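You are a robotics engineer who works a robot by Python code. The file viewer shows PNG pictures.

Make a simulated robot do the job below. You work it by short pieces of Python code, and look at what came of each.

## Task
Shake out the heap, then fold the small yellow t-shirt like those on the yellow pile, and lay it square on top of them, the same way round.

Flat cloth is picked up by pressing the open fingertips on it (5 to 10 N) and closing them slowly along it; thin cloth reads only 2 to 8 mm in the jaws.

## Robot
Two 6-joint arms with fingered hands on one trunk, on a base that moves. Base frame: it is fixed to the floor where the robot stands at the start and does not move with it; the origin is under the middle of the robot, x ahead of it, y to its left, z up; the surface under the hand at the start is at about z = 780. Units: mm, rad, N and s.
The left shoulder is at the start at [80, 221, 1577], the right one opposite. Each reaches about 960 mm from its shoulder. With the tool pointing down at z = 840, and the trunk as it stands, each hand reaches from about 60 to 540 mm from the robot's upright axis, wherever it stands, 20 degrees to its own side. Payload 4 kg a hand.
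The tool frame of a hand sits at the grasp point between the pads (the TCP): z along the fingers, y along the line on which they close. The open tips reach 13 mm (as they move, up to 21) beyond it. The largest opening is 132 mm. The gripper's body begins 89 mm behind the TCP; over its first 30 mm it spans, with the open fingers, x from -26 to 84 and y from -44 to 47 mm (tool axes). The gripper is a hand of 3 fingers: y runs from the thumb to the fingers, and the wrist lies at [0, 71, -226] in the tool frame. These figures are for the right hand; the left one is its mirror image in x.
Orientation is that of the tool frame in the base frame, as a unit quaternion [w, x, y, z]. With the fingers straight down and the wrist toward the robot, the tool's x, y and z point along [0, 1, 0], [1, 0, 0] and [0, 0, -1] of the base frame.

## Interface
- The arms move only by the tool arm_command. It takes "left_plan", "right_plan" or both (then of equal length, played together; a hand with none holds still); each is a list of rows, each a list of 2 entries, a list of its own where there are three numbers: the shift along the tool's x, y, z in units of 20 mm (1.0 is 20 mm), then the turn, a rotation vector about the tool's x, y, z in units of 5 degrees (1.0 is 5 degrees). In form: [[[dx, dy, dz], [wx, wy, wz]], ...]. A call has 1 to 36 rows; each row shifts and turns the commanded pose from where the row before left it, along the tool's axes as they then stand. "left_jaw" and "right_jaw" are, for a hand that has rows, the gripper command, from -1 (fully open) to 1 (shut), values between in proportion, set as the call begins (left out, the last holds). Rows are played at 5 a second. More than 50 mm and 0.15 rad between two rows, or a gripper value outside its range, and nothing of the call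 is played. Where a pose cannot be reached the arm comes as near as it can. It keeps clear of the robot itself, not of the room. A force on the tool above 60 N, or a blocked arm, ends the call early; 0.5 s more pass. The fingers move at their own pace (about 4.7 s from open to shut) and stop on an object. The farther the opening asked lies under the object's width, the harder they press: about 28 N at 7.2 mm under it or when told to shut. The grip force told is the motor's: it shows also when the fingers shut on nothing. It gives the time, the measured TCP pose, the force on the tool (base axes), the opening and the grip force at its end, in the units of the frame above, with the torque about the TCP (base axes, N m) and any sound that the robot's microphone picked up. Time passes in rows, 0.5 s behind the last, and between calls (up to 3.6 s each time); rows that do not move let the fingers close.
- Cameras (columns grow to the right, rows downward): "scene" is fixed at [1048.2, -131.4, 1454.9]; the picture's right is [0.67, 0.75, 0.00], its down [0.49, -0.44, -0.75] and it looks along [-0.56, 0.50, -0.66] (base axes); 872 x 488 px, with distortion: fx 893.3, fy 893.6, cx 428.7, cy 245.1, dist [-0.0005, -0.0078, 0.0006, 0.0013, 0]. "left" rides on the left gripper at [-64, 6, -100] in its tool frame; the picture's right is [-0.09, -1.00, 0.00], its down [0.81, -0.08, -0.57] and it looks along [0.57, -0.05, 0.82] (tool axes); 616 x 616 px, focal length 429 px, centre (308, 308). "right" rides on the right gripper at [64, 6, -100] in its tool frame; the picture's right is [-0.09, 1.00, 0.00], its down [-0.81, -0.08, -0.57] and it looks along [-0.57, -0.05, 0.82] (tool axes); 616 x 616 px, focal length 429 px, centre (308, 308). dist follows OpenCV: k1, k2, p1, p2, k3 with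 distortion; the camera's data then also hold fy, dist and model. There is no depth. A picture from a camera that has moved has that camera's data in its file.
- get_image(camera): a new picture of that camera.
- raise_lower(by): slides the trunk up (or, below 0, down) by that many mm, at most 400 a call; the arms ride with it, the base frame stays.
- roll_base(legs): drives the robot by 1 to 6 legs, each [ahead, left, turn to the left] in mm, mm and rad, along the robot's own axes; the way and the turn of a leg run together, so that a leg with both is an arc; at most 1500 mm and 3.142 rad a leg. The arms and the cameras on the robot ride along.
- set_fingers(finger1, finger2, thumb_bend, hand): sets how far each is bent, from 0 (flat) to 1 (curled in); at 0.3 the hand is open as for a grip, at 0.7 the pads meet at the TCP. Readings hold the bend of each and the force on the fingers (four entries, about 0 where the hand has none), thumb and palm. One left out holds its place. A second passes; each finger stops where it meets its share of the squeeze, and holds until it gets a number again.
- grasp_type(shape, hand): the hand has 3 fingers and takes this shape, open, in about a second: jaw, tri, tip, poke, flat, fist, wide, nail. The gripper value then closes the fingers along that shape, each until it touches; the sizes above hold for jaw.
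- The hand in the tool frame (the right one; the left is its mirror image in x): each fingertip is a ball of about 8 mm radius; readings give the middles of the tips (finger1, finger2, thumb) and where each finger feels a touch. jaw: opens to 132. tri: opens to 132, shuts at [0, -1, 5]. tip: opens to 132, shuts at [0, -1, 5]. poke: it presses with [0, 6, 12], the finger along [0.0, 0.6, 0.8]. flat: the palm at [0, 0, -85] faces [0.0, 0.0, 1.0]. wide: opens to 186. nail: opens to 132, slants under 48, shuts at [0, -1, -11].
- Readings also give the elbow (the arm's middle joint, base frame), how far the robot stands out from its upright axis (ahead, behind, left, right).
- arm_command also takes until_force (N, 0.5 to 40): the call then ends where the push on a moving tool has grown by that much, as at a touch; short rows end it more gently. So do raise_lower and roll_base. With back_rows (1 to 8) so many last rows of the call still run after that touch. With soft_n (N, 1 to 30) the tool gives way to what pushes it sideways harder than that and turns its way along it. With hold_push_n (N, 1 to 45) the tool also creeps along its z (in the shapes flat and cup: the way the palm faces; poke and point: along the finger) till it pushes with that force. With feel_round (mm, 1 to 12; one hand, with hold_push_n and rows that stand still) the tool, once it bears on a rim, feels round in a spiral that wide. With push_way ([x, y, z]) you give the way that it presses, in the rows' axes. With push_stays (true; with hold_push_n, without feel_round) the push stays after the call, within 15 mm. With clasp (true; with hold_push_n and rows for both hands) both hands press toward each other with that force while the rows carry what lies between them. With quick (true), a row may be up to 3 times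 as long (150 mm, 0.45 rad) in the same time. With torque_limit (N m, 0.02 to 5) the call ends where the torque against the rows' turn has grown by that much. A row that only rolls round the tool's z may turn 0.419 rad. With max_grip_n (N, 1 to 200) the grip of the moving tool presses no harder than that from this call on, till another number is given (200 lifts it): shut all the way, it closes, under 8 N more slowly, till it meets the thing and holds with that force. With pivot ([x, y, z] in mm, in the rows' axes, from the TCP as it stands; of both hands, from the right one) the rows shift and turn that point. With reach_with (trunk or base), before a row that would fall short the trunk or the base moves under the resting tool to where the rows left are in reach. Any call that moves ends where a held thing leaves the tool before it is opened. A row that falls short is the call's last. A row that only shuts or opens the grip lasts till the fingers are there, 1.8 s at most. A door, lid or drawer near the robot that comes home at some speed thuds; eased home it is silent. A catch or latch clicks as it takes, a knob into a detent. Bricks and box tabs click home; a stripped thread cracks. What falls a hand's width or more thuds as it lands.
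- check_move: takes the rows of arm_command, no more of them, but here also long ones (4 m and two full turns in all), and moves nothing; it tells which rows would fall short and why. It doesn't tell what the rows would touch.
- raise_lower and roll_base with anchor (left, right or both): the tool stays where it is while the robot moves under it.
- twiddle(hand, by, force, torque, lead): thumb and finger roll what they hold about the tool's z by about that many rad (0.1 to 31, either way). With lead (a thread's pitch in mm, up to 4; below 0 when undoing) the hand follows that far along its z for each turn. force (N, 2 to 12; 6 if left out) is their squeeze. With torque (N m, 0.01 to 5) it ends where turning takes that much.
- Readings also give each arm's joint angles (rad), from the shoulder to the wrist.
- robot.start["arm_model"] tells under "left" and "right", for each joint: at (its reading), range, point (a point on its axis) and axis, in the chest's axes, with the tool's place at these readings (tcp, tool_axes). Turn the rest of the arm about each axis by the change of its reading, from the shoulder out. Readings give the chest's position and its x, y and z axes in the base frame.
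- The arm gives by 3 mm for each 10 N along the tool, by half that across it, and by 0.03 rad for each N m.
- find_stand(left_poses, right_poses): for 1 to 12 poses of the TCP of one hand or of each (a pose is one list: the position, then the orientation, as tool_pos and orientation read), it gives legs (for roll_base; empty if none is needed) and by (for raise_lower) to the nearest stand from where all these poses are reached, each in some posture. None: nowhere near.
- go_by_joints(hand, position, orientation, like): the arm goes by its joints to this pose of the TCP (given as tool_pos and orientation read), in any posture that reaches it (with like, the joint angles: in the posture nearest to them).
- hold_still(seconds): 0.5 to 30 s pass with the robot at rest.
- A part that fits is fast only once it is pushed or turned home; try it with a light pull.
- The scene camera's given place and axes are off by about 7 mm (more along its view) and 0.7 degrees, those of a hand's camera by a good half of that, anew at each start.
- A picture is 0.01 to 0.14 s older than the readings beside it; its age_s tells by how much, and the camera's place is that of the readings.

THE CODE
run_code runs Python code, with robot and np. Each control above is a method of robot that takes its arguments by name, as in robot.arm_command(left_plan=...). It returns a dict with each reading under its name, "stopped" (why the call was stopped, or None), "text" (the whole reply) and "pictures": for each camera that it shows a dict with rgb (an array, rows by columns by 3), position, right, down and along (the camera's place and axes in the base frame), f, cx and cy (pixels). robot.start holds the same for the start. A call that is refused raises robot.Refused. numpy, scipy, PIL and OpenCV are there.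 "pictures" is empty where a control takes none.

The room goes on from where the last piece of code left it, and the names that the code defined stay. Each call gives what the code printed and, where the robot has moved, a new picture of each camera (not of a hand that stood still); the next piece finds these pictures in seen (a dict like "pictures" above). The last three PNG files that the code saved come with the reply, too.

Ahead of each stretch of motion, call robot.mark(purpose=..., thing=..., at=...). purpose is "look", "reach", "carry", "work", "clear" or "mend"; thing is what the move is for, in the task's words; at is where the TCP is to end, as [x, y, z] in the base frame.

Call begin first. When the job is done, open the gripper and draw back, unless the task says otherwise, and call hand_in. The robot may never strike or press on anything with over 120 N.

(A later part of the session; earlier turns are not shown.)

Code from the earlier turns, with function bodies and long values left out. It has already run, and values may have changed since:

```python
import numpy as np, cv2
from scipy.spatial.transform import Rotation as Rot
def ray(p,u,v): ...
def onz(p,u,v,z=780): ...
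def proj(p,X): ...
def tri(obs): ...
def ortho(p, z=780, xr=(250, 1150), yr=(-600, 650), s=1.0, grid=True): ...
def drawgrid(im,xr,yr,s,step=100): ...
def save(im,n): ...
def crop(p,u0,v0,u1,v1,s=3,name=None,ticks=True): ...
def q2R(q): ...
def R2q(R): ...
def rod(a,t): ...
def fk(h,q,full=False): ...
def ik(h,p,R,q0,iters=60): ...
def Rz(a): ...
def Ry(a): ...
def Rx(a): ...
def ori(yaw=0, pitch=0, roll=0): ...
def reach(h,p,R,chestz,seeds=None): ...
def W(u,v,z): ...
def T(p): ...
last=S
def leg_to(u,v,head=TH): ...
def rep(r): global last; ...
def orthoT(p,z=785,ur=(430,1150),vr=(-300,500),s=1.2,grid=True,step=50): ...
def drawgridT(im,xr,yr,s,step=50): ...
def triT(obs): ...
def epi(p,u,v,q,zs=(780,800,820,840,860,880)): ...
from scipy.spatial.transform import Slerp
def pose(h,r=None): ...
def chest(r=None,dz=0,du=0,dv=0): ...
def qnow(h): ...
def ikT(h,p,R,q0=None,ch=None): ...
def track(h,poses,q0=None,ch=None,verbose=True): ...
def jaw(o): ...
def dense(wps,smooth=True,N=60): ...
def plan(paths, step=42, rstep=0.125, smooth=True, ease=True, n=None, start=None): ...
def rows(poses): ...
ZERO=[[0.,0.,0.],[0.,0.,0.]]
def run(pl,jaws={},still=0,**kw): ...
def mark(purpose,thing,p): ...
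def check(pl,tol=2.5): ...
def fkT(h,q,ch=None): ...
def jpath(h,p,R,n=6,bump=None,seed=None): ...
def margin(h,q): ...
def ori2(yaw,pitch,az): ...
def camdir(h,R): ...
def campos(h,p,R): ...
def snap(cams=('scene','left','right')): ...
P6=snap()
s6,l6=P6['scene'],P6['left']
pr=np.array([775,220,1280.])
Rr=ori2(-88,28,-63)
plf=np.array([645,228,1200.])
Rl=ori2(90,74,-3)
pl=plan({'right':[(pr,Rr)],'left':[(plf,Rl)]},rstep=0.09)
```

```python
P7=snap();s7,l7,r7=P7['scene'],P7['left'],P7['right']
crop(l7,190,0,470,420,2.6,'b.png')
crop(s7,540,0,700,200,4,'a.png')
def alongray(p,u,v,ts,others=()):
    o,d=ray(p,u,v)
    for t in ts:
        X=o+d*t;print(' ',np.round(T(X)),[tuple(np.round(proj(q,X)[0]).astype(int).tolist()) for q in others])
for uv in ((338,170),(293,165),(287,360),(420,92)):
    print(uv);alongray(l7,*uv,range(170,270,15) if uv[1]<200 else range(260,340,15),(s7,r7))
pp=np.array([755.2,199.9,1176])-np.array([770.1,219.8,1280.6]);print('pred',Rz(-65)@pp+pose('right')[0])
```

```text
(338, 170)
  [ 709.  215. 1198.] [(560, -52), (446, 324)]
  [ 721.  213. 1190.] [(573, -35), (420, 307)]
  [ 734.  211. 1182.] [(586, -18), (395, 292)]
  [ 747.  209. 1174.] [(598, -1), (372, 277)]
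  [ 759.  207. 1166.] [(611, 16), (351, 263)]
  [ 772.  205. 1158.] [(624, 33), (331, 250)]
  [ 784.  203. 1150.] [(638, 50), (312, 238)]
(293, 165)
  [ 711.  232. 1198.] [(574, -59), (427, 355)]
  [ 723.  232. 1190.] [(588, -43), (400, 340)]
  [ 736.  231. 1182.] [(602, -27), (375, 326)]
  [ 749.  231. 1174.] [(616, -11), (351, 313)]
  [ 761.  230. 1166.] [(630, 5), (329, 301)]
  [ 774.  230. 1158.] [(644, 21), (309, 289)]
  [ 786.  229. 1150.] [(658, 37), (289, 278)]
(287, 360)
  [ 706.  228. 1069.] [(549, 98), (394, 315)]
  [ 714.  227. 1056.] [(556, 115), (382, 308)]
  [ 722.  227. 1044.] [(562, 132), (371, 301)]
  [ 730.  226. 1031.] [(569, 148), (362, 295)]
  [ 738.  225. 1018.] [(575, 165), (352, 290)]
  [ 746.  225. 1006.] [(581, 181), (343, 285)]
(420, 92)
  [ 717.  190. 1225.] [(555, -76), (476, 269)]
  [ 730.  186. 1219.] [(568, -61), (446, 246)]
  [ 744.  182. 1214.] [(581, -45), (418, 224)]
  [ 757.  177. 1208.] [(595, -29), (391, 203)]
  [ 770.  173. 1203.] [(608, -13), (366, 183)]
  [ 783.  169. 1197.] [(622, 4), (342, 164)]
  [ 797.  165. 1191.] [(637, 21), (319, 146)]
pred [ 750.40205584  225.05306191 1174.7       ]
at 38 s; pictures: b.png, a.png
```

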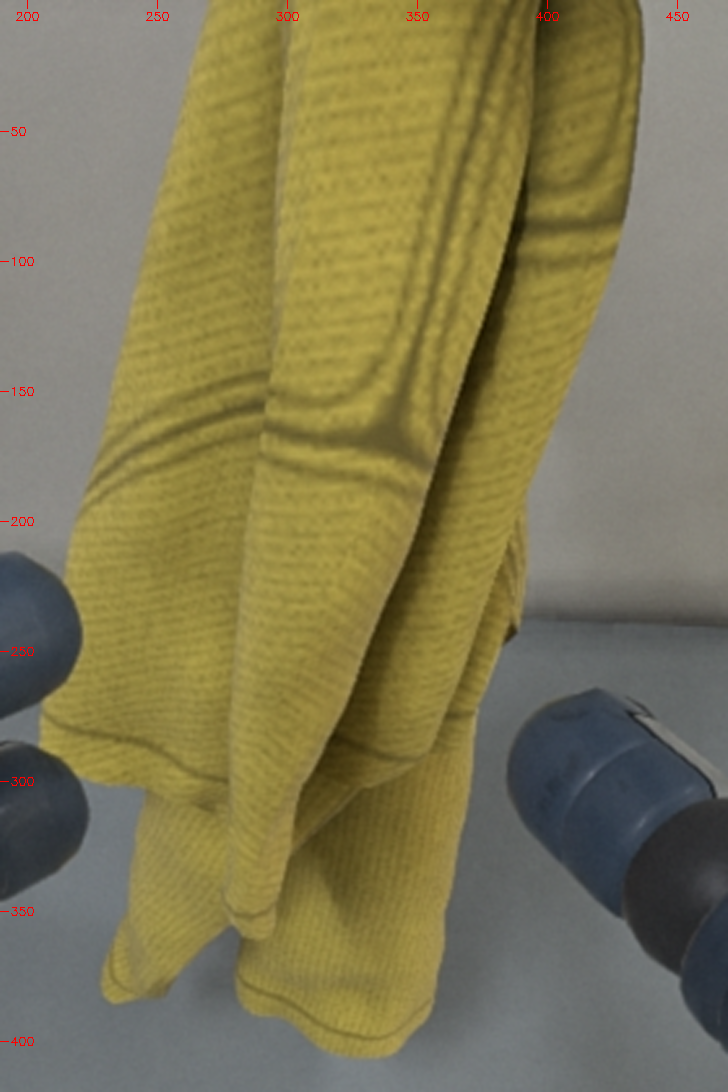

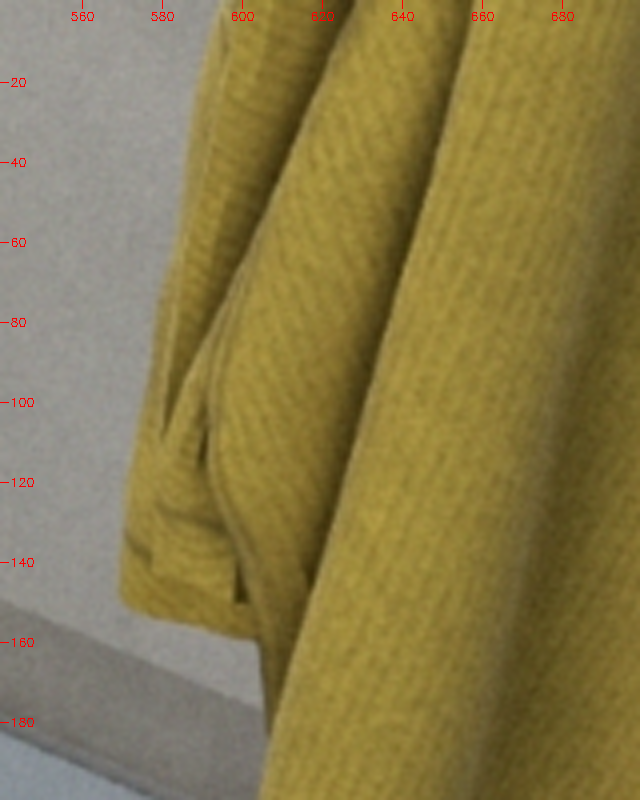

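```python
G=np.array([765,216,1173.]);Rl=ori2(90,75,-3)
pl=plan({'left':[(G,Rl)]},step=26)
if check(pl):
    mark('reach','small yellow t-shirt',G)
    run(pl,{'left':39})
    pa=robot.get_image(camera='left')['pictures']['left'];save(pa['rgb'],'a.png')
```

```text
left maxerr 0.1 bad [] qend [-0.32 -0.06  1.83  0.85 -0.6   0.89] min [-0.43 -0.37  1.83  0.65 -0.6   0.89] max [-0.32 -0.06  2.19  0.85 -0.57  1.11] maxstep 0.08
6 rows; every row is in reach
left fingertips at the last pose, as now bent (base frame): [[717.0, 382.0, 1183.0], [711.0, 381.0, 1160.0], [721.0, 319.0, 1171.0]]
t 39.4 stopped None
left uvz [ 764.7  215.8 1172.5] F [-0.5, 1.2, -2.6] open 37.6 grip 0.1 q [-0.33 -0.08  1.85  0.82 -0.6   0.92]
right uvz [ 774.9  220.2 1279.5] F [-1.5, -1.6, -0.7] open 0.0 grip 27.5 q [-0.61  0.64  1.61 -0.45 -1.54  2.92]
base uv [134. 187.] head 0.26 chest z 1576.6
left off [-0.3 -0.2 -0.5] 0.5 deg
at 40 s; pictures: scene, left, a.png
```

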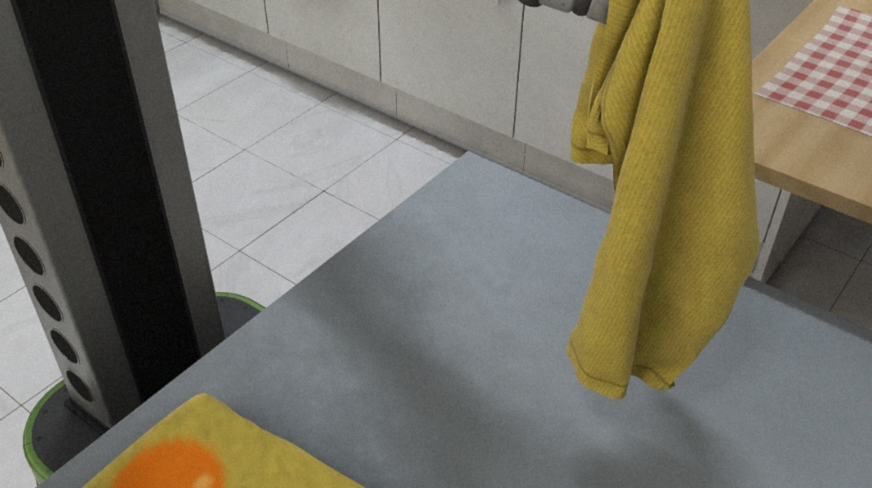

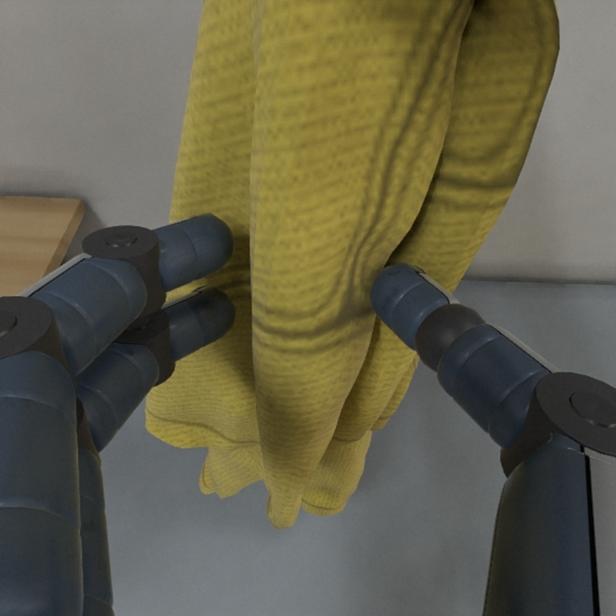

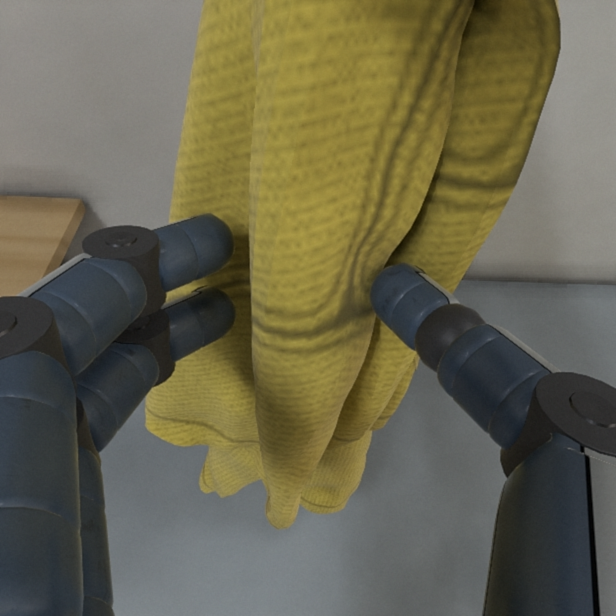

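```python
def intool(h,X):
    p,R=pose(h);return np.round(R.T@(T(X)-p),1)
for uv in ((254,308),(290,330),(345,322),(370,312),(240,275)):
    print(uv,[ (z,np.round(T(onz(pa,*uv,z))),intool('left',onz(pa,*uv,z))) for z in (1172,1177)])
print(last['left_fingertips'])
p,R=pose('left')
for t in last['left_fingertips']: print(np.round(proj(pa,W(*(p+R@np.array(t))))[0]))
```

```text
(254, 308) [(1172, array([ 759.,  231., 1172.]), array([ 2.3, 14.6, -6.1])), (1177, array([ 755.,  230., 1177.]), array([ -1.5,  14.1, -11.4]))]
(290, 330) [(1172, array([ 752.,  221., 1172.]), array([  3.9,   4.7, -12.3])), (1177, array([ 748.,  221., 1177.]), array([  0.1,   4.8, -17.2]))]
(345, 322) [(1172, array([ 755.,  207., 1172.]), array([ 2.8, -9.7, -8.6])), (1177, array([ 751.,  208., 1177.]), array([ -1. ,  -8.8, -13.7]))]
(370, 312) [(1172, array([ 759.,  199., 1172.]), array([  1.7, -16.6,  -4.6])), (1177, array([ 755.,  201., 1177.]), array([ -2. , -15.3, -10. ]))]
(240, 275) [(1172, array([ 771.,  235., 1172.]), array([-0.7, 19.7,  5. ])), (1177, array([ 766.,  235., 1177.]), array([-4.3, 19. , -0.8]))]
[[-11.9, 26.8, 4.5], [11.7, 27.1, 5.0], [-0.3, -27.5, 3.8]]
[213. 238.]
[215. 309.]
[405. 292.]
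at 40 s; pictures: none, as the robot has not moved
```

```python
mark('reach','small yellow t-shirt',p+R@np.array([0,-3,7]))
r=rep(robot.arm_command(left_plan=[[[0,-0.15,0.2],[0,0,0]],[[0,0,0.15],[0,0,0]]]+[ZERO]*7,left_jaw=1.0))
print(r['left_finger forces'],r['left_fingertips'])
```

```text
t 41.9 stopped None
left uvz [ 771.3  212.4 1170.4] F [-1.1, 0.8, -2.5] open 0.0 grip 27.7 q [-0.33 -0.06  1.83  0.83 -0.59  0.91]
right uvz [ 775.3  220.2 1279.3] F [-1.5, -1.6, -1.0] open 0.0 grip 28.1 q [-0.61  0.64  1.61 -0.45 -1.54  2.92]
base uv [134. 187.] head 0.26 chest z 1576.6
[0.1, 0.1, 0.0, 0.0, 0.0, 0.0] [[-12.1, 8.7, 6.2], [12.0, 8.8, 5.9], [0.5, -7.2, 4.9]]
at 42 s; pictures: scene, left
```

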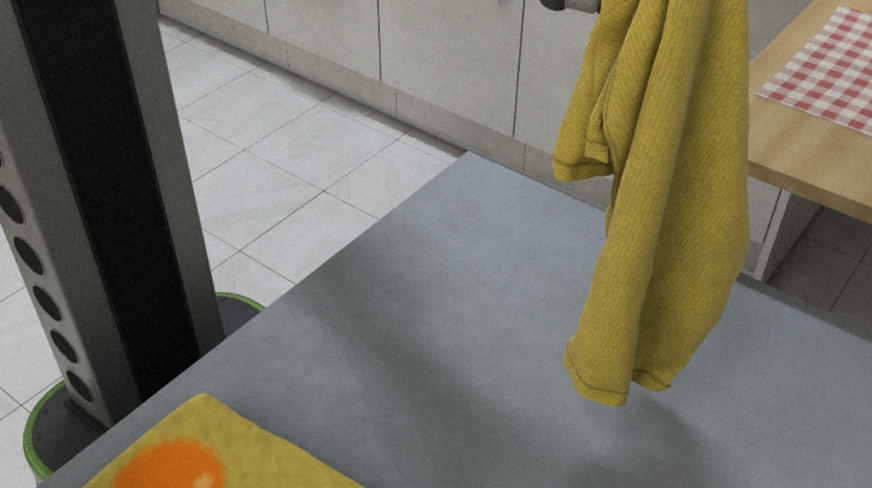

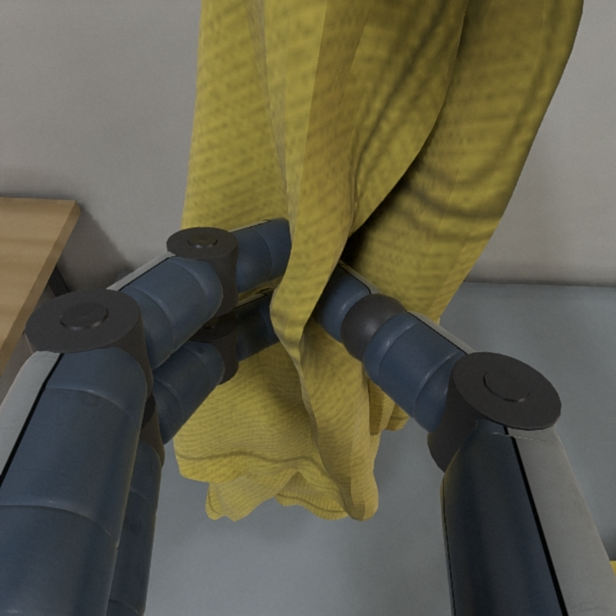

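```python
for o in ((-20,68,-25),(-20,75,-25),(-30,70,-20),(-45,65,-10),(0,78,-40),(-45,70,-20),(-60,60,0)):
    q,e=ikT('left',[770,280,1335],ori2(*o),np.array([0,0.2,2.1,0.6,-1.7,-0.5]));R=ori2(*o);print('L',o,np.round(q,2),round(e,1),'exit',np.round(-R[:,0],2))
for p,o in (([590,110,1130],(-90,88,30)),([740,230,1100],(-90,75,30)),([740,230,1100],(-90,75,50)),([740,230,1100],(-90,75,15))):
    q,e=ikT('right',p,ori2(*o),np.array([0,-0.3,2.0,-1.2,-1.0,0.3]));print('R',p,o,np.round(q,2),round(e,1))
```

```text
L (-20, 68, -25) [-0.19  0.31  2.18 -0.1  -1.94 -0.52] 0.0 exit [-0.51 -0.8  -0.32]
L (-20, 75, -25) [-0.18  0.23  2.21 -0.07 -1.77 -0.49] 0.0 exit [-0.48 -0.81 -0.33]
L (-30, 70, -20) [-0.26  0.27  2.2  -0.29 -1.84 -0.57] 0.1 exit [-0.46 -0.76 -0.47]
L (-45, 65, -10) [-0.38  0.32  2.15 -0.62 -1.9  -0.68] 0.1 exit [-0.42 -0.64 -0.64]
L (0, 78, -40) [ 0.    0.28  2.12  0.43 -1.83 -0.47] 0.1 exit [-0.64 -0.77 -0.  ]
L (-45, 70, -20) [-0.3   0.24  2.21 -0.44 -1.72 -0.77] 0.0 exit [-0.47 -0.58 -0.66]
L (-60, 60, 0) [-0.47  0.38  2.06 -0.89 -1.95 -0.82] 0.1 exit [-0.43 -0.5  -0.75]
R [590, 110, 1130] (-90, 88, 30) [ 0.15 -0.41  1.86  1.57 -1.37 -0.1 ] 0.0
R [740, 230, 1100] (-90, 75, 30) [-0.24  0.01  1.54  1.35 -1.01  0.28] 0.0
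R [740, 230, 1100] (-90, 75, 50) [-0.11  0.18  1.34  1.38 -1.47  0.14] 0.1
R [740, 230, 1100] (-90, 75, 15) [-0.39 -0.05  1.61  1.24 -0.61  0.44] 0.0
at 42 s; pictures: none, as the robot has not moved
```

```python
pl=plan({'right':[(np.array([808,170,1243.]),ori2(-88,30,-50))]},step=30)
st={'right':pl['right'][-1],'left':pose('left')}
pL,RL=pose('left')
wr=[([808,150,1262],ori2(-88,33,-42)),([790,75,1275],ori2(-90,42,-20)),([700,45,1230],ori2(-90,62,8)),([590,105,1140],ori2(-90,88,30))]
wl=[(pL+[0,0,5],RL),(pL+[0,15,35],ori2(70,75,-6)),([770,258,1275],ori2(25,74,-16)),([770,280,1335],ori2(-20,73,-27))]
pl2=plan({'right':wr,'left':wl},start=st,rstep=0.135)
o=track('right',pl['right']+pl2['right'][1:]);track('left',pl2['left'])
rr=rows(pl['right'])+rows(pl2['right']);ll=[ZERO]*len(rows(pl['right']))+rows(pl2['left'])
print(len(rr));tx=robot.check_move(right_plan=rr,left_plan=ll)['text'];print(tx)
if 'fall short' not in tx:
    mark('work','small yellow t-shirt',wl[-1][0])
    run(pl)
    pl2=plan({'right':wr,'left':wl},rstep=0.135)
    run(pl2,{'right':48},still=5)
```

```text
right maxerr 0.1 bad [] qend [ 0.17 -0.42  1.89  1.56 -1.39 -0.07] min [-0.6  -0.42  1.59 -0.44 -1.52 -0.07] max [ 0.19  0.64  2.23  1.56 -1.27  2.92] maxstep 0.18
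left maxerr 0.1 bad [] qend [-0.17  0.25  2.2  -0.04 -1.82 -0.53] min [-0.33 -0.05  1.81 -0.04 -1.82 -0.53] max [-0.17  0.25  2.2   0.84 -0.6   0.91] maxstep 0.13
22
every row is in reach
left fingertips at the last pose, as now bent (base frame): [[709.0, 399.0, 1336.0], [718.0, 420.0, 1345.0], [710.0, 416.0, 1328.0]]
right fingertips at the last pose, as now bent (base frame): [[570.0, 209.0, 1153.0], [568.0, 209.0, 1129.0], [559.0, 216.0, 1141.0]]
t 44.2 stopped None
left uvz [ 771.3  212.1 1170.4] F [-0.8, 1.0, -2.6] open 0.0 grip 28.0 q [-0.33 -0.06  1.83  0.83 -0.59  0.91]
right uvz [ 807.5  169.7 1243. ] F [-1.5, -1.4, -0.1] open 0.0 grip 28.5 q [-0.48  0.53  1.67 -0.22 -1.39  2.64]
base uv [134. 187.] head 0.26 chest z 1576.6
right off [-0.5 -0.3  0. ] 0.4 deg
t 49.6 stopped None
left uvz [ 769.5  279.8 1334.6] F [-0.3, 0.9, -3.3] open 0.0 grip 27.8 q [-0.17  0.24  2.22 -0.04 -1.82 -0.53]
right uvz [ 589.8  105.3 1141. ] F [0.1, 0.1, 2.7] open 48.5 grip 0.1 q [ 0.18 -0.43  1.91  1.55 -1.39 -0.06]
base uv [134. 187.] head 0.26 chest z 1576.6
right off [-0.2  0.3  1. ] 0.5 deg
left off [-0.5 -0.2 -0.4] 0.1 deg
at 50 s; pictures: scene, right, left
```

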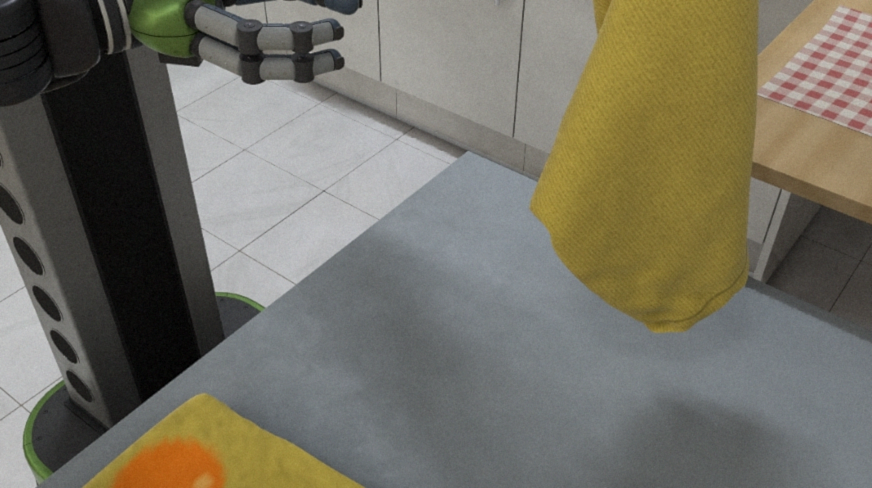

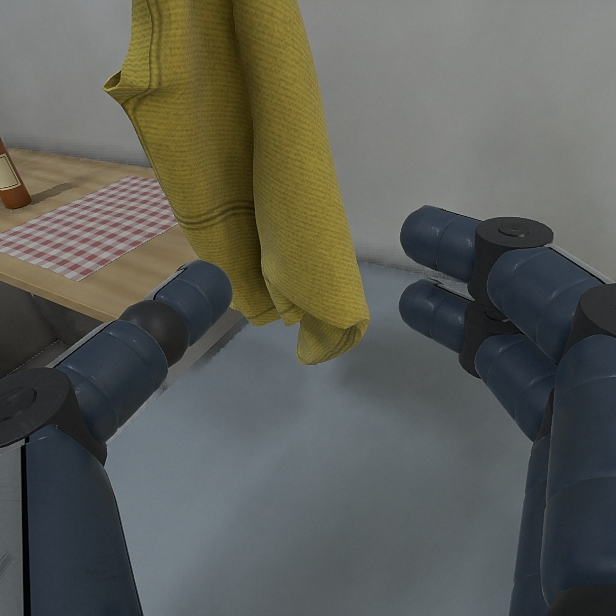

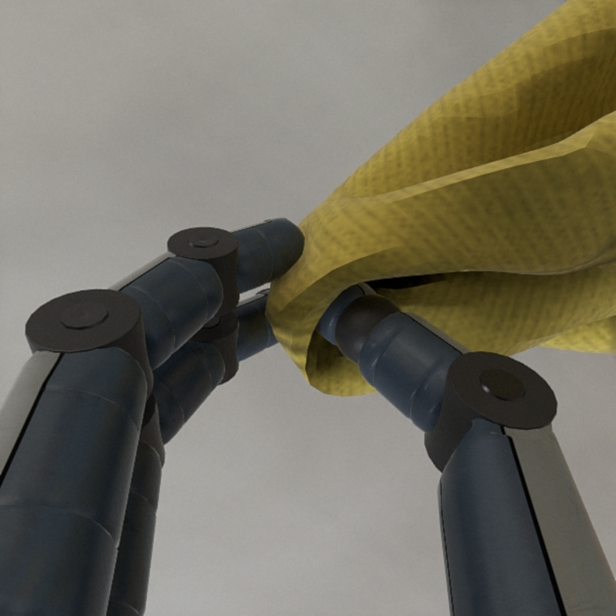

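```python
P8=snap();s8,l8,r8=P8['scene'],P8['left'],P8['right']
crop(r8,80,0,400,380,2.8,'b.png')
crop(s8,500,0,800,370,2.8,'a.png')
for uv in ((105,88),(183,222),(255,208),(315,364),(250,322)):
    print(uv);alongray(r8,*uv,range(240,480,40),(s8,l8))
```

```text
(105, 88)
  [ 650.  245. 1177.] [(511, -57), (6308, -3103)]
  [ 673.  277. 1172.] [(559, -57), (2130, -354)]
  [ 696.  309. 1167.] [(605, -56), (1451, 92)]
  [ 720.  341. 1162.] [(649, -55), (1173, 275)]
  [ 743.  373. 1156.] [(693, -54), (1022, 375)]
  [ 767.  405. 1151.] [(735, -53), (927, 437)]
(183, 222)
  [ 651.  221. 1113.] [(491, 31), (5763, -3252)]
  [ 675.  249. 1097.] [(533, 45), (2462, -784)]
  [ 699.  277. 1081.] [(574, 57), (1745, -248)]
  [ 722.  305. 1065.] [(614, 70), (1432, -14)]
  [ 746.  333. 1049.] [(651, 81), (1256, 118)]
  [ 770.  361. 1033.] [(687, 93), (1143, 202)]
(255, 208)
  [ 678.  193. 1113.] [(499, 56), (2347, -1420)]
  [ 707.  217. 1097.] [(546, 73), (1542, -558)]
  [ 735.  240. 1081.] [(590, 90), (1237, -232)]
  [ 763.  263. 1065.] [(634, 107), (1077, -61)]
  [ 791.  287. 1049.] [(676, 123), (978, 45)]
  [ 820.  310. 1034.] [(716, 138), (911, 117)]
(315, 364)
  [ 650.  147. 1039.] [(433, 150), (8075, -6918)]
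  [ 674.  163. 1011.] [(467, 180), (3117, -2005)]
  [698. 178. 983.] [(500, 208), (2159, -1057)]
  [721. 194. 955.] [(532, 235), (1752, -654)]
  [745. 210. 927.] [(562, 261), (1527, -430)]
  [769. 226. 898.] [(590, 286), (1384, -289)]
(250, 322)
  [ 646.  184. 1061.] [(456, 105), (9632, -6937)]
  [ 668.  206. 1037.] [(493, 128), (3248, -1633)]
  [ 691.  227. 1012.] [(528, 150), (2197, -760)]
  [714. 249. 987.] [(562, 171), (1766, -402)]
  [737. 271. 963.] [(594, 191), (1531, -207)]
  [760. 293. 938.] [(624, 210), (1383, -84)]
at 52 s; pictures: b.png, a.png
```

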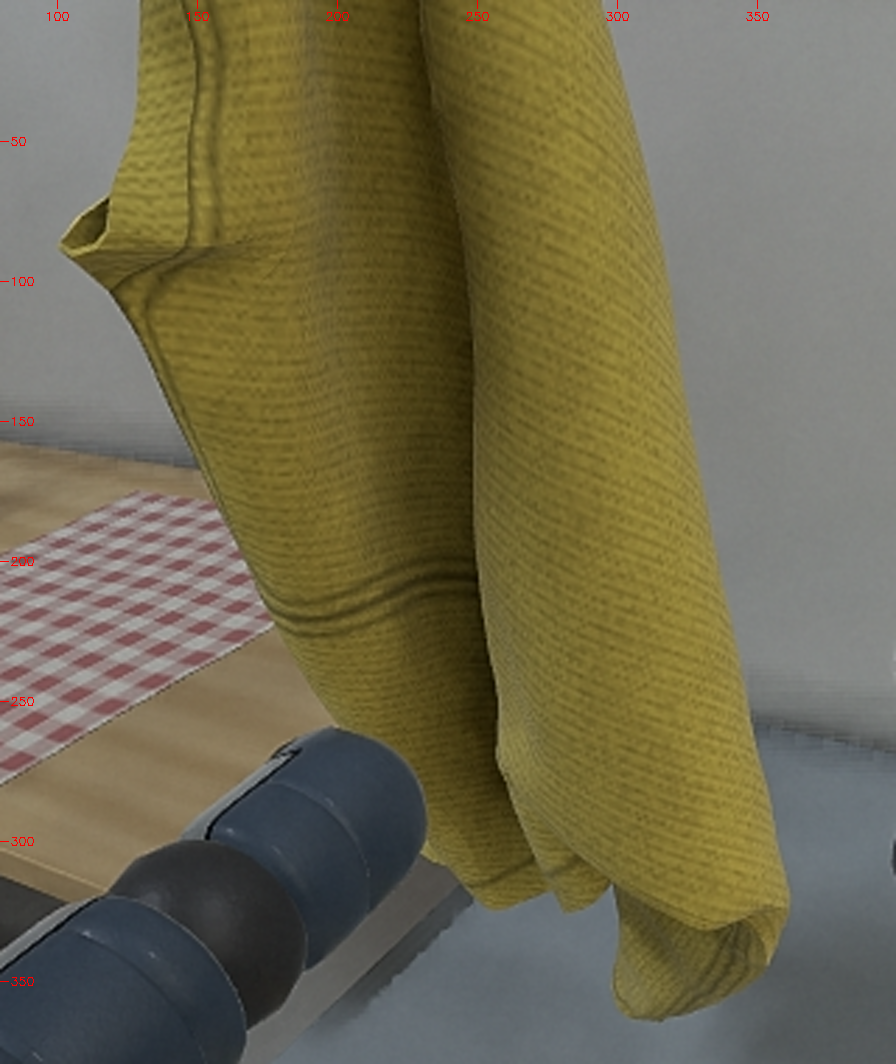

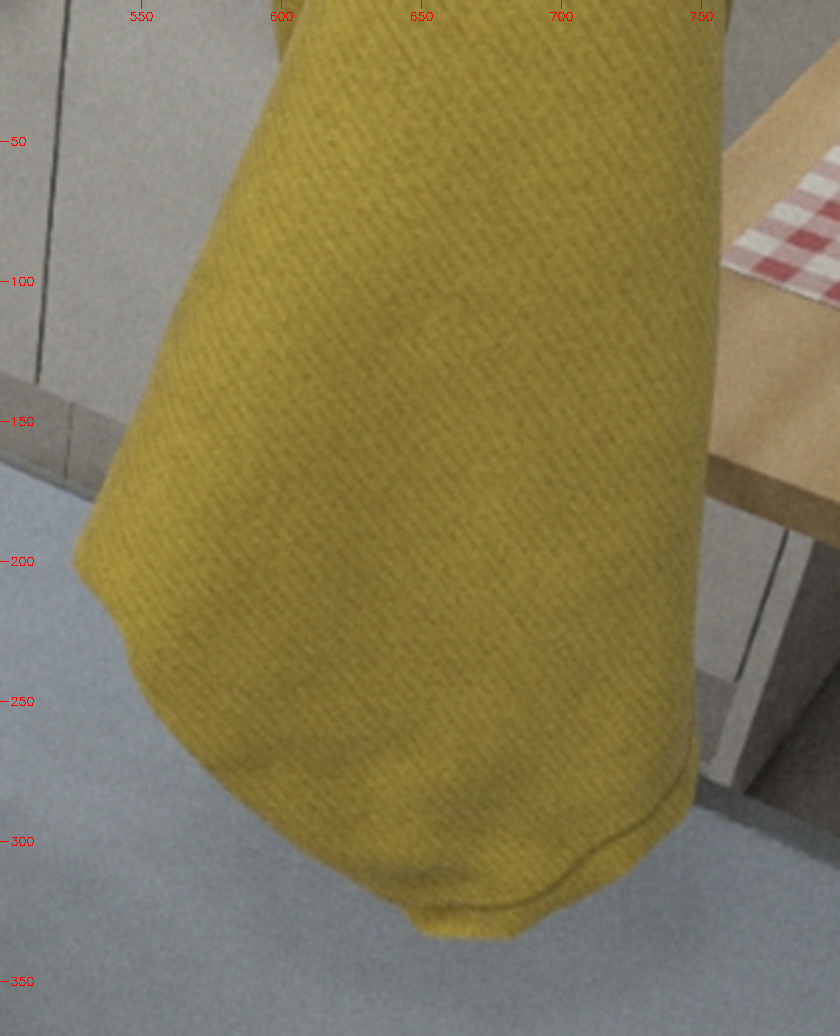

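```python
for uv in ((140,120),(150,150),(165,185)):
    print(uv,[triT([(r8,*uv),(s8,599,y)]) for y in (0,15,25)])
pL=np.array([780,240,1335.]);RL=ori2(-20,77,18)
pR=np.array([625,190,1108.]);RR=ori2(-90,74,10)
pl=plan({'left':[(pL,RL)],'right':[(pR,RR)]},rstep=0.08)
ok=check(pl)
if ok:
    mark('reach','small yellow t-shirt',pR)
    run(pl,still=8)
```

```text
(140, 120) [(array([ 706.1,  292.4, 1138.6]), array([9., 9.])), (array([ 708.3,  291.2, 1133.3]), array([14.8, 14.8])), (array([ 709.8,  290.2, 1129.7]), array([18.6, 18.6]))]
(150, 150) [(array([ 704.7,  295.3, 1127.5]), array([0.4, 0.4])), (array([ 707.1,  294.8, 1121.7]), array([6.1, 6.1])), (array([ 708.7,  294.3, 1117.9]), array([10., 10.]))]
(165, 185) [(array([ 703.1,  295.1, 1114.6]), array([11.2, 11.2])), (array([ 705.6,  295.4, 1108.2]), array([5.5, 5.5])), (array([ 707.4,  295.5, 1104. ]), array([1.6, 1.6]))]
left maxerr 0.0 bad [] qend [-0.59  0.4   1.91 -0.72 -1.94  0.31] min [-0.59  0.25  1.91 -0.72 -1.94 -0.53] max [-0.16  0.4   2.2  -0.04 -1.81  0.31] maxstep 0.09
right maxerr 0.1 bad [] qend [-0.5  -0.37  1.93  1.08 -0.43  0.62] min [-0.5  -0.44  1.9   1.08 -1.38 -0.06] max [ 0.17 -0.37  1.94  1.55 -0.43  0.62] maxstep 0.14
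11 rows; every row is in reach
left fingertips at the last pose, as now bent (base frame): [[736.0, 369.0, 1337.0], [727.0, 389.0, 1346.0], [726.0, 381.0, 1331.0]]
right fingertips at the last pose, as now bent (base frame): [[600.0, 273.0, 1119.0], [593.0, 271.0, 1095.0], [573.0, 332.0, 1108.0]]
t 57.0 stopped None
left uvz [ 780.2  241.4 1335. ] F [-0.9, 1.6, -2.7] open 0.0 grip 27.9 q [-0.6   0.39  1.93 -0.73 -1.96  0.3 ]
right uvz [ 625.5  189.4 1108.3] F [-0.4, -0.7, 1.5] open 48.5 grip 0.0 q [-0.51 -0.38  1.94  1.09 -0.42  0.62]
base uv [134. 187.] head 0.26 chest z 1576.6
left off [0.2 1.4 0. ] 0.1 deg
right off [ 0.5 -0.6  0.3] 0.3 deg
at 57 s; pictures: scene, right, left
```

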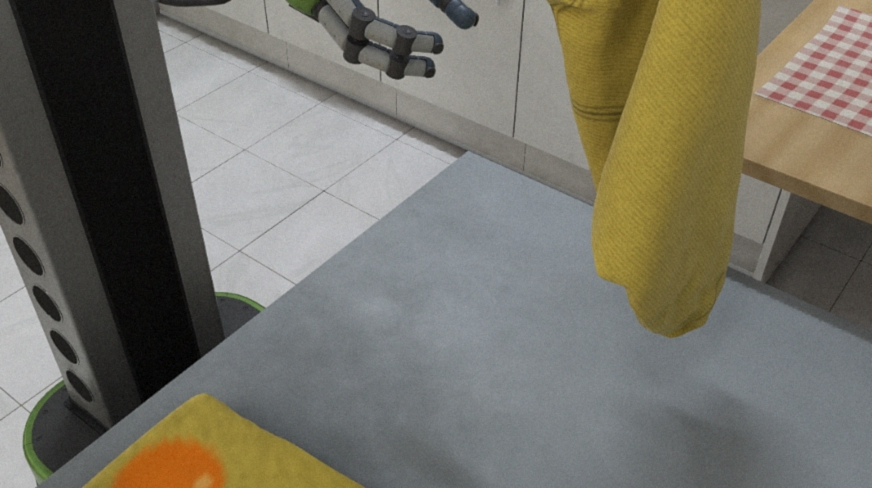

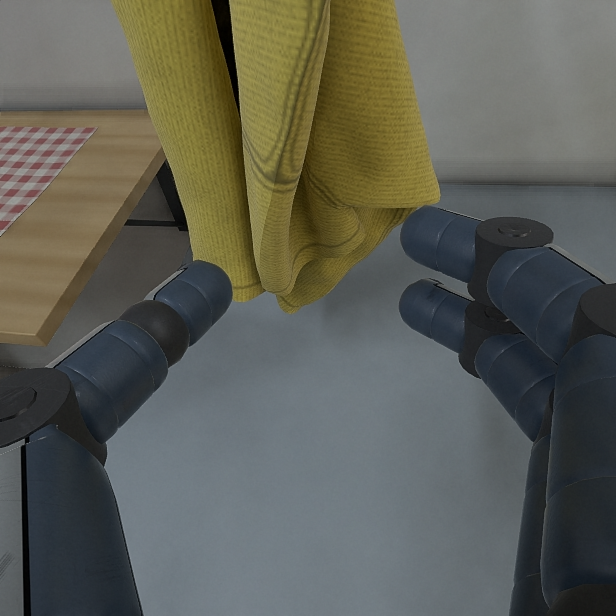

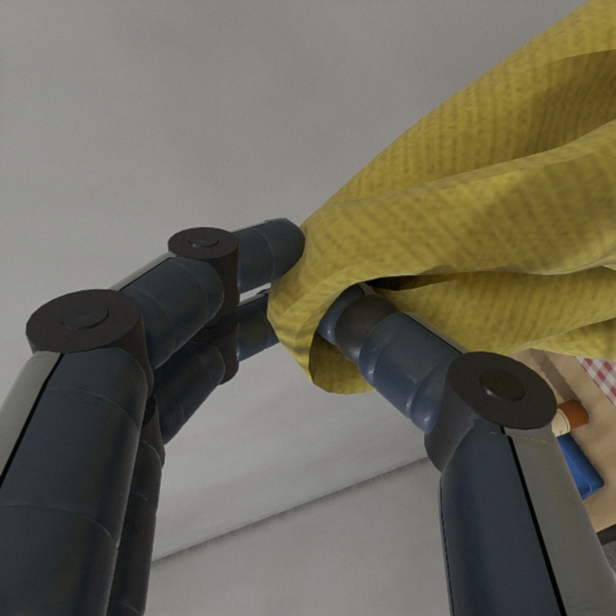

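```python
P9=snap();s9,l9,r9=P9['scene'],P9['left'],P9['right']
crop(r9,170,0,450,330,3,'b.png')
crop(s9,530,0,700,220,4,'a.png')
for uv in ((274,183),):
    print(uv);alongray(r9,*uv,range(190,290,10),(s9,))
```

```text
(274, 183)
  [ 700.  218. 1090.] [(538, 77)]
  [ 708.  220. 1085.] [(548, 86)]
  [ 715.  223. 1079.] [(557, 94)]
  [ 723.  225. 1074.] [(567, 102)]
  [ 731.  228. 1068.] [(576, 110)]
  [ 739.  230. 1062.] [(586, 118)]
  [ 747.  233. 1057.] [(595, 126)]
  [ 755.  235. 1051.] [(605, 134)]
  [ 763.  238. 1046.] [(614, 142)]
  [ 771.  240. 1040.] [(623, 149)]
at 57 s; pictures: b.png, a.png
```

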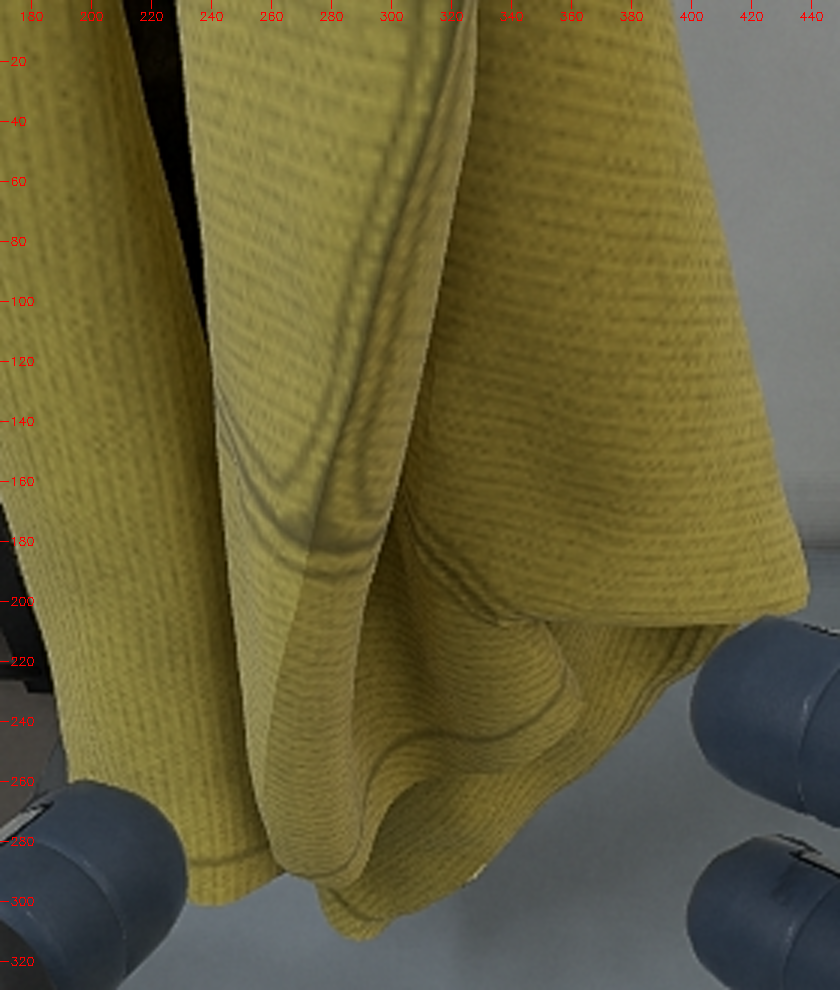

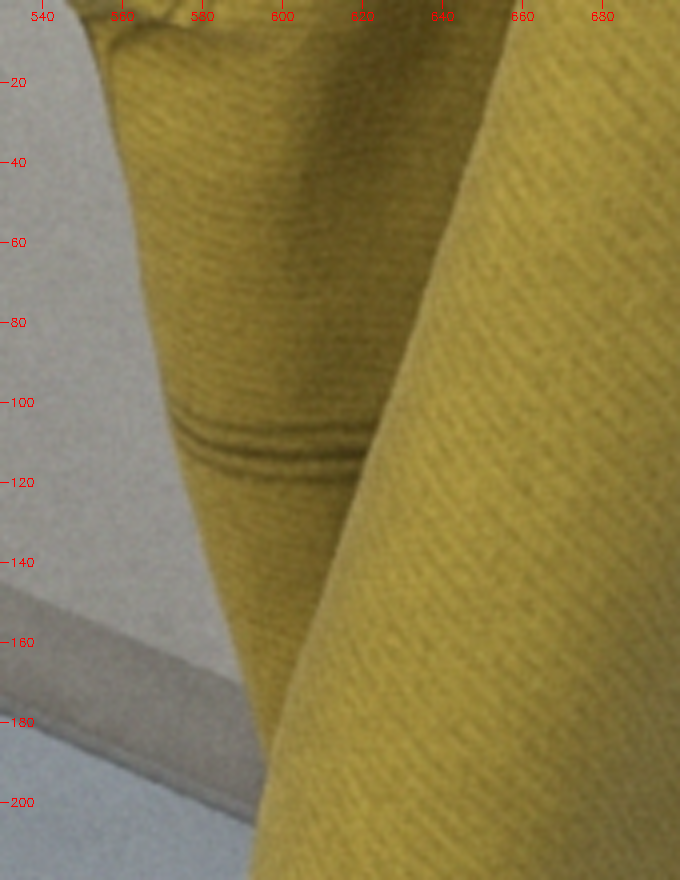

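```python
G=np.array([750,232,1072.]);RR=ori2(-90,83,12)
pl=plan({'right':[([690,217,1080],ori2(-90,81,12)),(G,RR)]},step=26)
if check(pl):
    mark('reach','small yellow t-shirt',G)
    run(pl,{'right':44})
    pa=robot.get_image(camera='right')['pictures']['right'];save(pa['rgb'],'a.png')
    r=rep(robot.arm_command(right_plan=[ZERO]*8,right_jaw=1.0))
```

```text
right maxerr 0.1 bad [] qend [-0.42 -0.01  1.38  1.73 -0.49 -0.15] min [-0.5  -0.37  1.38  1.09 -0.49 -0.15] max [-0.42 -0.01  1.92  1.73 -0.42  0.62] maxstep 0.19
7 rows; every row is in reach
right fingertips at the last pose, as now bent (base frame): [[714.0, 337.0, 1083.0], [711.0, 336.0, 1060.0], [687.0, 397.0, 1072.0]]
t 59.1 stopped None
left uvz [ 779.8  241.6 1335.1] F [-0.7, 1.1, -2.7] open 0.0 grip 28.4 q [-0.6   0.39  1.94 -0.73 -1.96  0.3 ]
right uvz [ 749.2  232.9 1071.8] F [-0.6, -0.5, 1.6] open 44.9 grip 0.1 q [-0.43 -0.02  1.41  1.7  -0.49 -0.12]
base uv [134. 187.] head 0.26 chest z 1576.6
right off [-0.8  0.9 -0.2] 0.5 deg
t 63.3 stopped None
left uvz [ 780.2  241.4 1335. ] F [-0.6, 1.1, -2.5] open 0.0 grip 27.9 q [-0.6   0.39  1.94 -0.73 -1.96  0.3 ]
right uvz [ 749.7  232.9 1072.1] F [-0.9, -0.6, 2.4] open 0.0 grip 28.3 q [-0.42 -0.02  1.4   1.73 -0.49 -0.15]
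base uv [134. 187.] head 0.26 chest z 1576.6
at 63 s; pictures: scene, right, a.png
```

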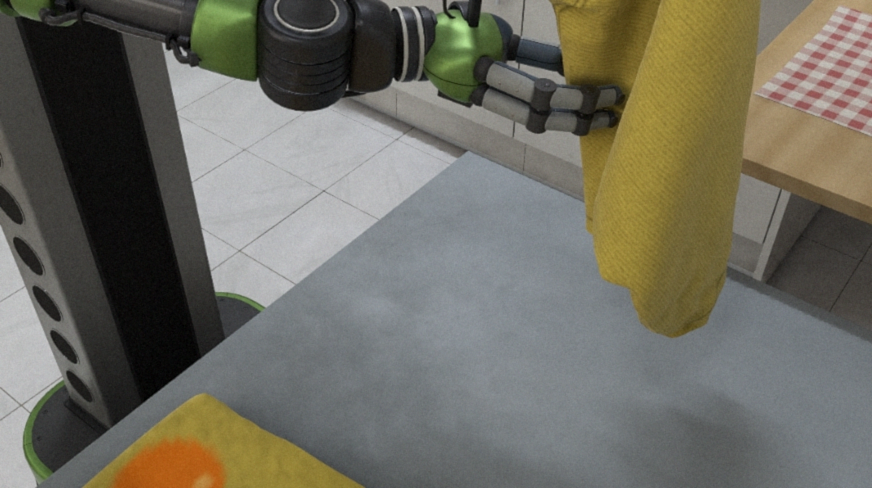

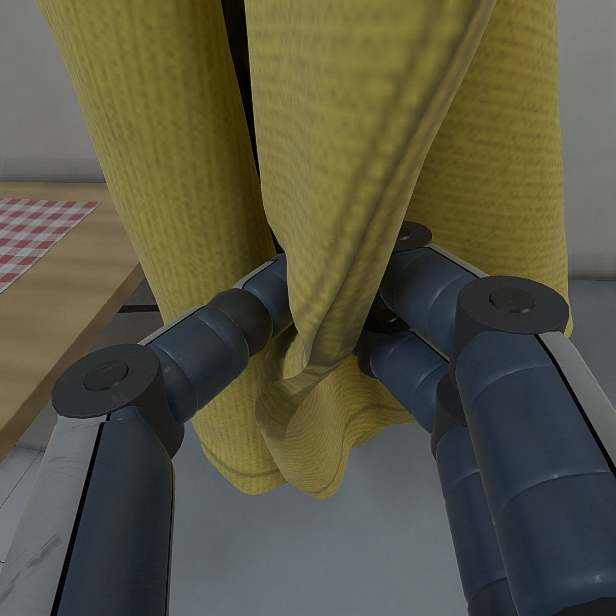

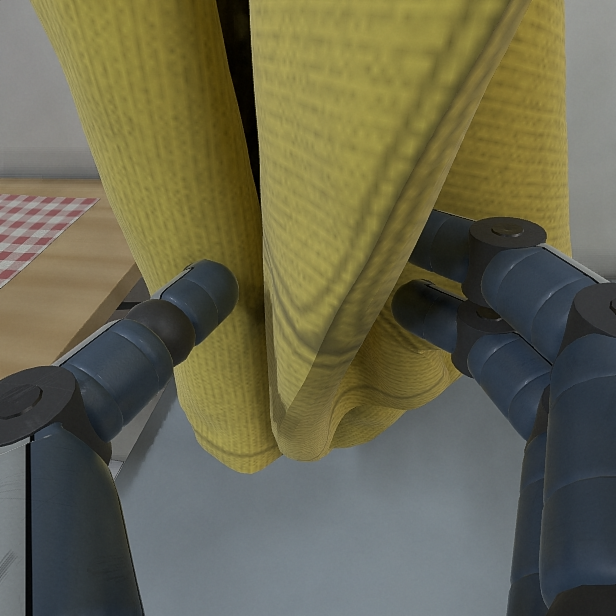

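```python
pL0,RL0=pose('left');pR0,RR0=pose('right')
pL1=np.array([800,354,1320.]);RL1=ori2(0,76,-12);RR1=ori2(0,76,12)
wl=[];wr=[]
slL=Slerp([0,1],Rot.from_matrix([RL0,RL1]));slR=Slerp([0,1],Rot.from_matrix([RR0,RR1]))
d0=pR0-pL0
for t in np.linspace(0,1,7)[1:]:
    a=np.radians(2+88*t);L=265-22*np.sin(np.pi*t)-7*t
    pl_=pL0+(pL1-pL0)*t
    du=d0[0]*(1-t);rr=np.sqrt(L*L-du*du)
    wl.append((pl_,slL(t).as_matrix()));wr.append((pl_+np.array([du,-rr*np.sin(a),-rr*np.cos(a)]),slR(t).as_matrix()))
print(np.round([a[0] for a in wr]))
pl=plan({'left':wl,'right':wr},step=35,rstep=0.11)
if check(pl):
    mark('work','small yellow t-shirt',wr[-1][0])
    run(pl,still=4)
```

```text
[[ 758.  188. 1092.]
 [ 766.  153. 1123.]
 [ 775.  126. 1161.]
 [ 783.  106. 1207.]
 [ 792.   95. 1260.]
 [ 800.   96. 1320.]]
left maxerr 0.1 bad [] qend [-0.03  0.24  2.14  0.11 -1.76 -0.12] min [-0.59  0.24  1.92 -0.72 -1.95 -0.12] max [-0.03  0.4   2.15  0.11 -1.76  0.31] maxstep 0.06
right maxerr 0.1 bad [] qend [-0.22  0.26  2.11 -0.01 -1.74  0.01] min [-0.42 -0.05  1.39 -0.01 -1.74 -0.15] max [-0.15  0.26  2.11  1.74 -0.49  0.29] maxstep 0.22
16 rows; every row is in reach
left fingertips at the last pose, as now bent (base frame): [[731.0, 480.0, 1327.0], [732.0, 504.0, 1328.0], [726.0, 492.0, 1316.0]]
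right fingertips at the last pose, as now bent (base frame): [[771.0, 254.0, 1323.0], [780.0, 232.0, 1321.0], [771.0, 241.0, 1312.0]]
t 68.2 stopped None
left uvz [ 800.4  353.6 1320.2] F [-0.2, 0.9, -2.6] open 0.0 grip 28.2 q [-0.04  0.23  2.16  0.1  -1.76 -0.12]
right uvz [ 800.5   98.2 1320.5] F [-0.2, -0.5, 0.9] open 0.0 grip 28.1 q [-0.23  0.26  2.13 -0.02 -1.76  0.02]
base uv [134. 187.] head 0.26 chest z 1576.6
left off [ 0.4 -0.4  0.2] 0.3 deg
right off [0.5 2.2 0.5] 0.5 deg
at 68 s; pictures: scene, right, left
```

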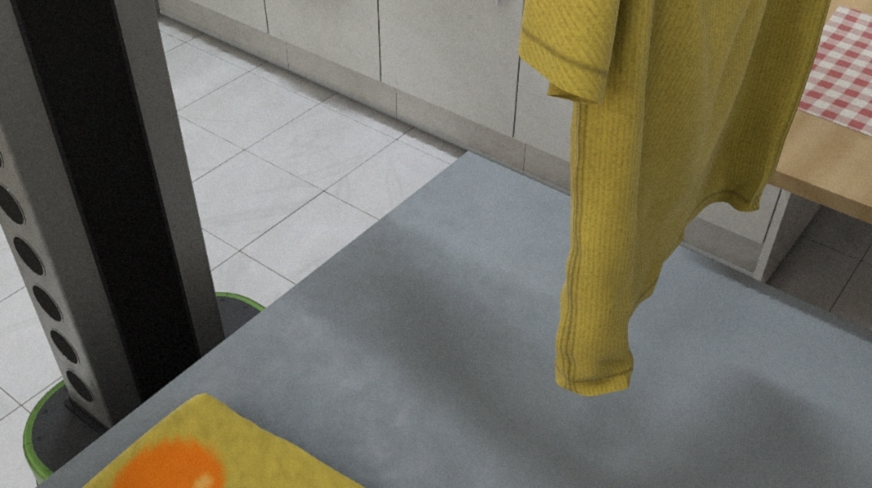

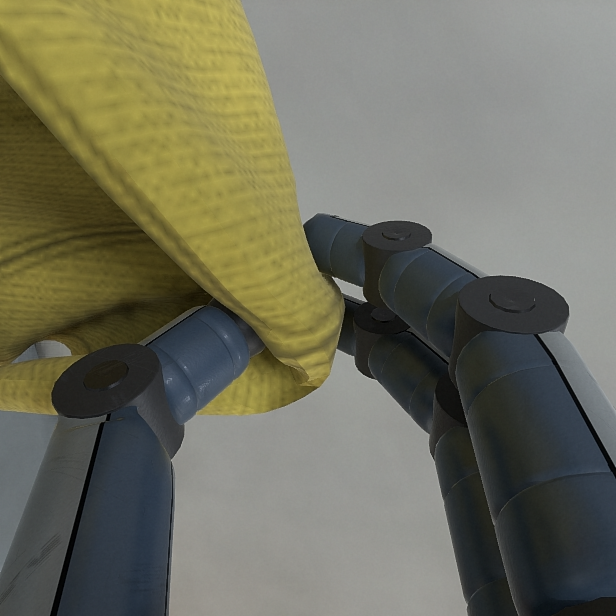

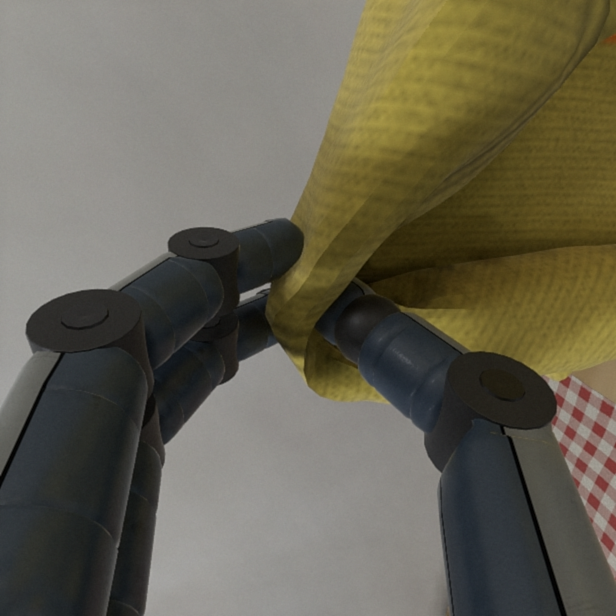

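```python
P10=snap();s10=P10['scene']
crop(s10,500,0,850,420,2.4,'a.png')
for uv in ((560,385),(590,396),(628,388),(632,320),(655,292),(700,215),(725,203),(757,210)):
    print(uv,[np.round(T(onz(s10,*uv,z))[:2]) for z in (875,900)])
def minpitch(h,p,yaw=0,az=0,ch=None):
    q=qnow(h);best=None
    for pitch in range(80,-1,-5):
        q2,e=ikT(h,p,ori2(yaw,pitch,az),q,ch)
        if e<1 and q2[4]>-1.97: best=(pitch,np.round(q2,2));q=q2
        elif best: break
    return best
for p in ([800,354,1270],[900,354,1270],[960,354,1270],[1000,354,1250],[930,354,1180],[830,354,1080],[730,354,980],[630,354,880],[520,354,815]):
    print(p,minpitch('left',p),minpitch('left',p,yaw=20))
```

```text
(560, 385) [array([798., 129.]), array([807., 110.])]
(590, 396) [array([824., 134.]), array([832., 115.])]
(628, 388) [array([845., 161.]), array([852., 140.])]
(632, 320) [array([810., 233.]), array([819., 209.])]
(655, 292) [array([810., 278.]), array([818., 252.])]
(700, 215) [array([794., 408.]), array([803., 376.])]
(725, 203) [array([806., 442.]), array([815., 409.])]
(757, 210) [array([837., 451.]), array([844., 418.])]
[800, 354, 1270] (65, array([-0.14,  0.27,  2.04, -0.06, -1.88,  0.1 ])) (60, array([-0.08,  0.31,  2.02,  0.21, -1.93,  0.41]))
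[900, 354, 1270] (55, array([-0.1 ,  0.6 ,  1.58, -0.03, -1.93,  0.09])) (50, array([-0.06,  0.65,  1.54,  0.23, -1.96,  0.41]))
[960, 354, 1270] (40, array([-0.09,  0.96,  1.01,  0.  , -1.97,  0.08])) (25, array([-0.05,  1.26,  0.44,  0.25, -1.91,  0.4 ]))
[1000, 354, 1250] (40, array([-0.08,  1.13,  0.61,  0.  , -1.73,  0.08])) (35, array([-0.05,  1.28,  0.31,  0.22, -1.63,  0.33]))
[930, 354, 1180] (25, array([-0.08,  1.05,  0.61,  0.02, -1.92,  0.08])) (20, array([-0.05,  1.24,  0.21,  0.24, -1.76,  0.36]))
[830, 354, 1080] (30, array([-0.1 ,  0.54,  1.24,  0.02, -1.96,  0.1 ])) (25, array([-0.06,  0.59,  1.17,  0.25, -1.97,  0.42]))
[730, 354, 980] (20, array([-0.11,  0.35,  1.26,  0.04, -1.96,  0.12])) (20, array([-0.06,  0.34,  1.28,  0.26, -1.91,  0.42]))
[630, 354, 880] (0, array([-0.12,  0.38,  0.89,  0.08, -1.96,  0.12])) (0, array([-0.07,  0.36,  0.92,  0.28, -1.92,  0.42]))
[520, 354, 815] (0, array([-0.15,  0.12,  1.05,  0.1 , -1.86,  0.14])) (0, array([-0.09,  0.1 ,  1.08,  0.28, -1.82,  0.41]))
at 69 s; pictures: a.png
```

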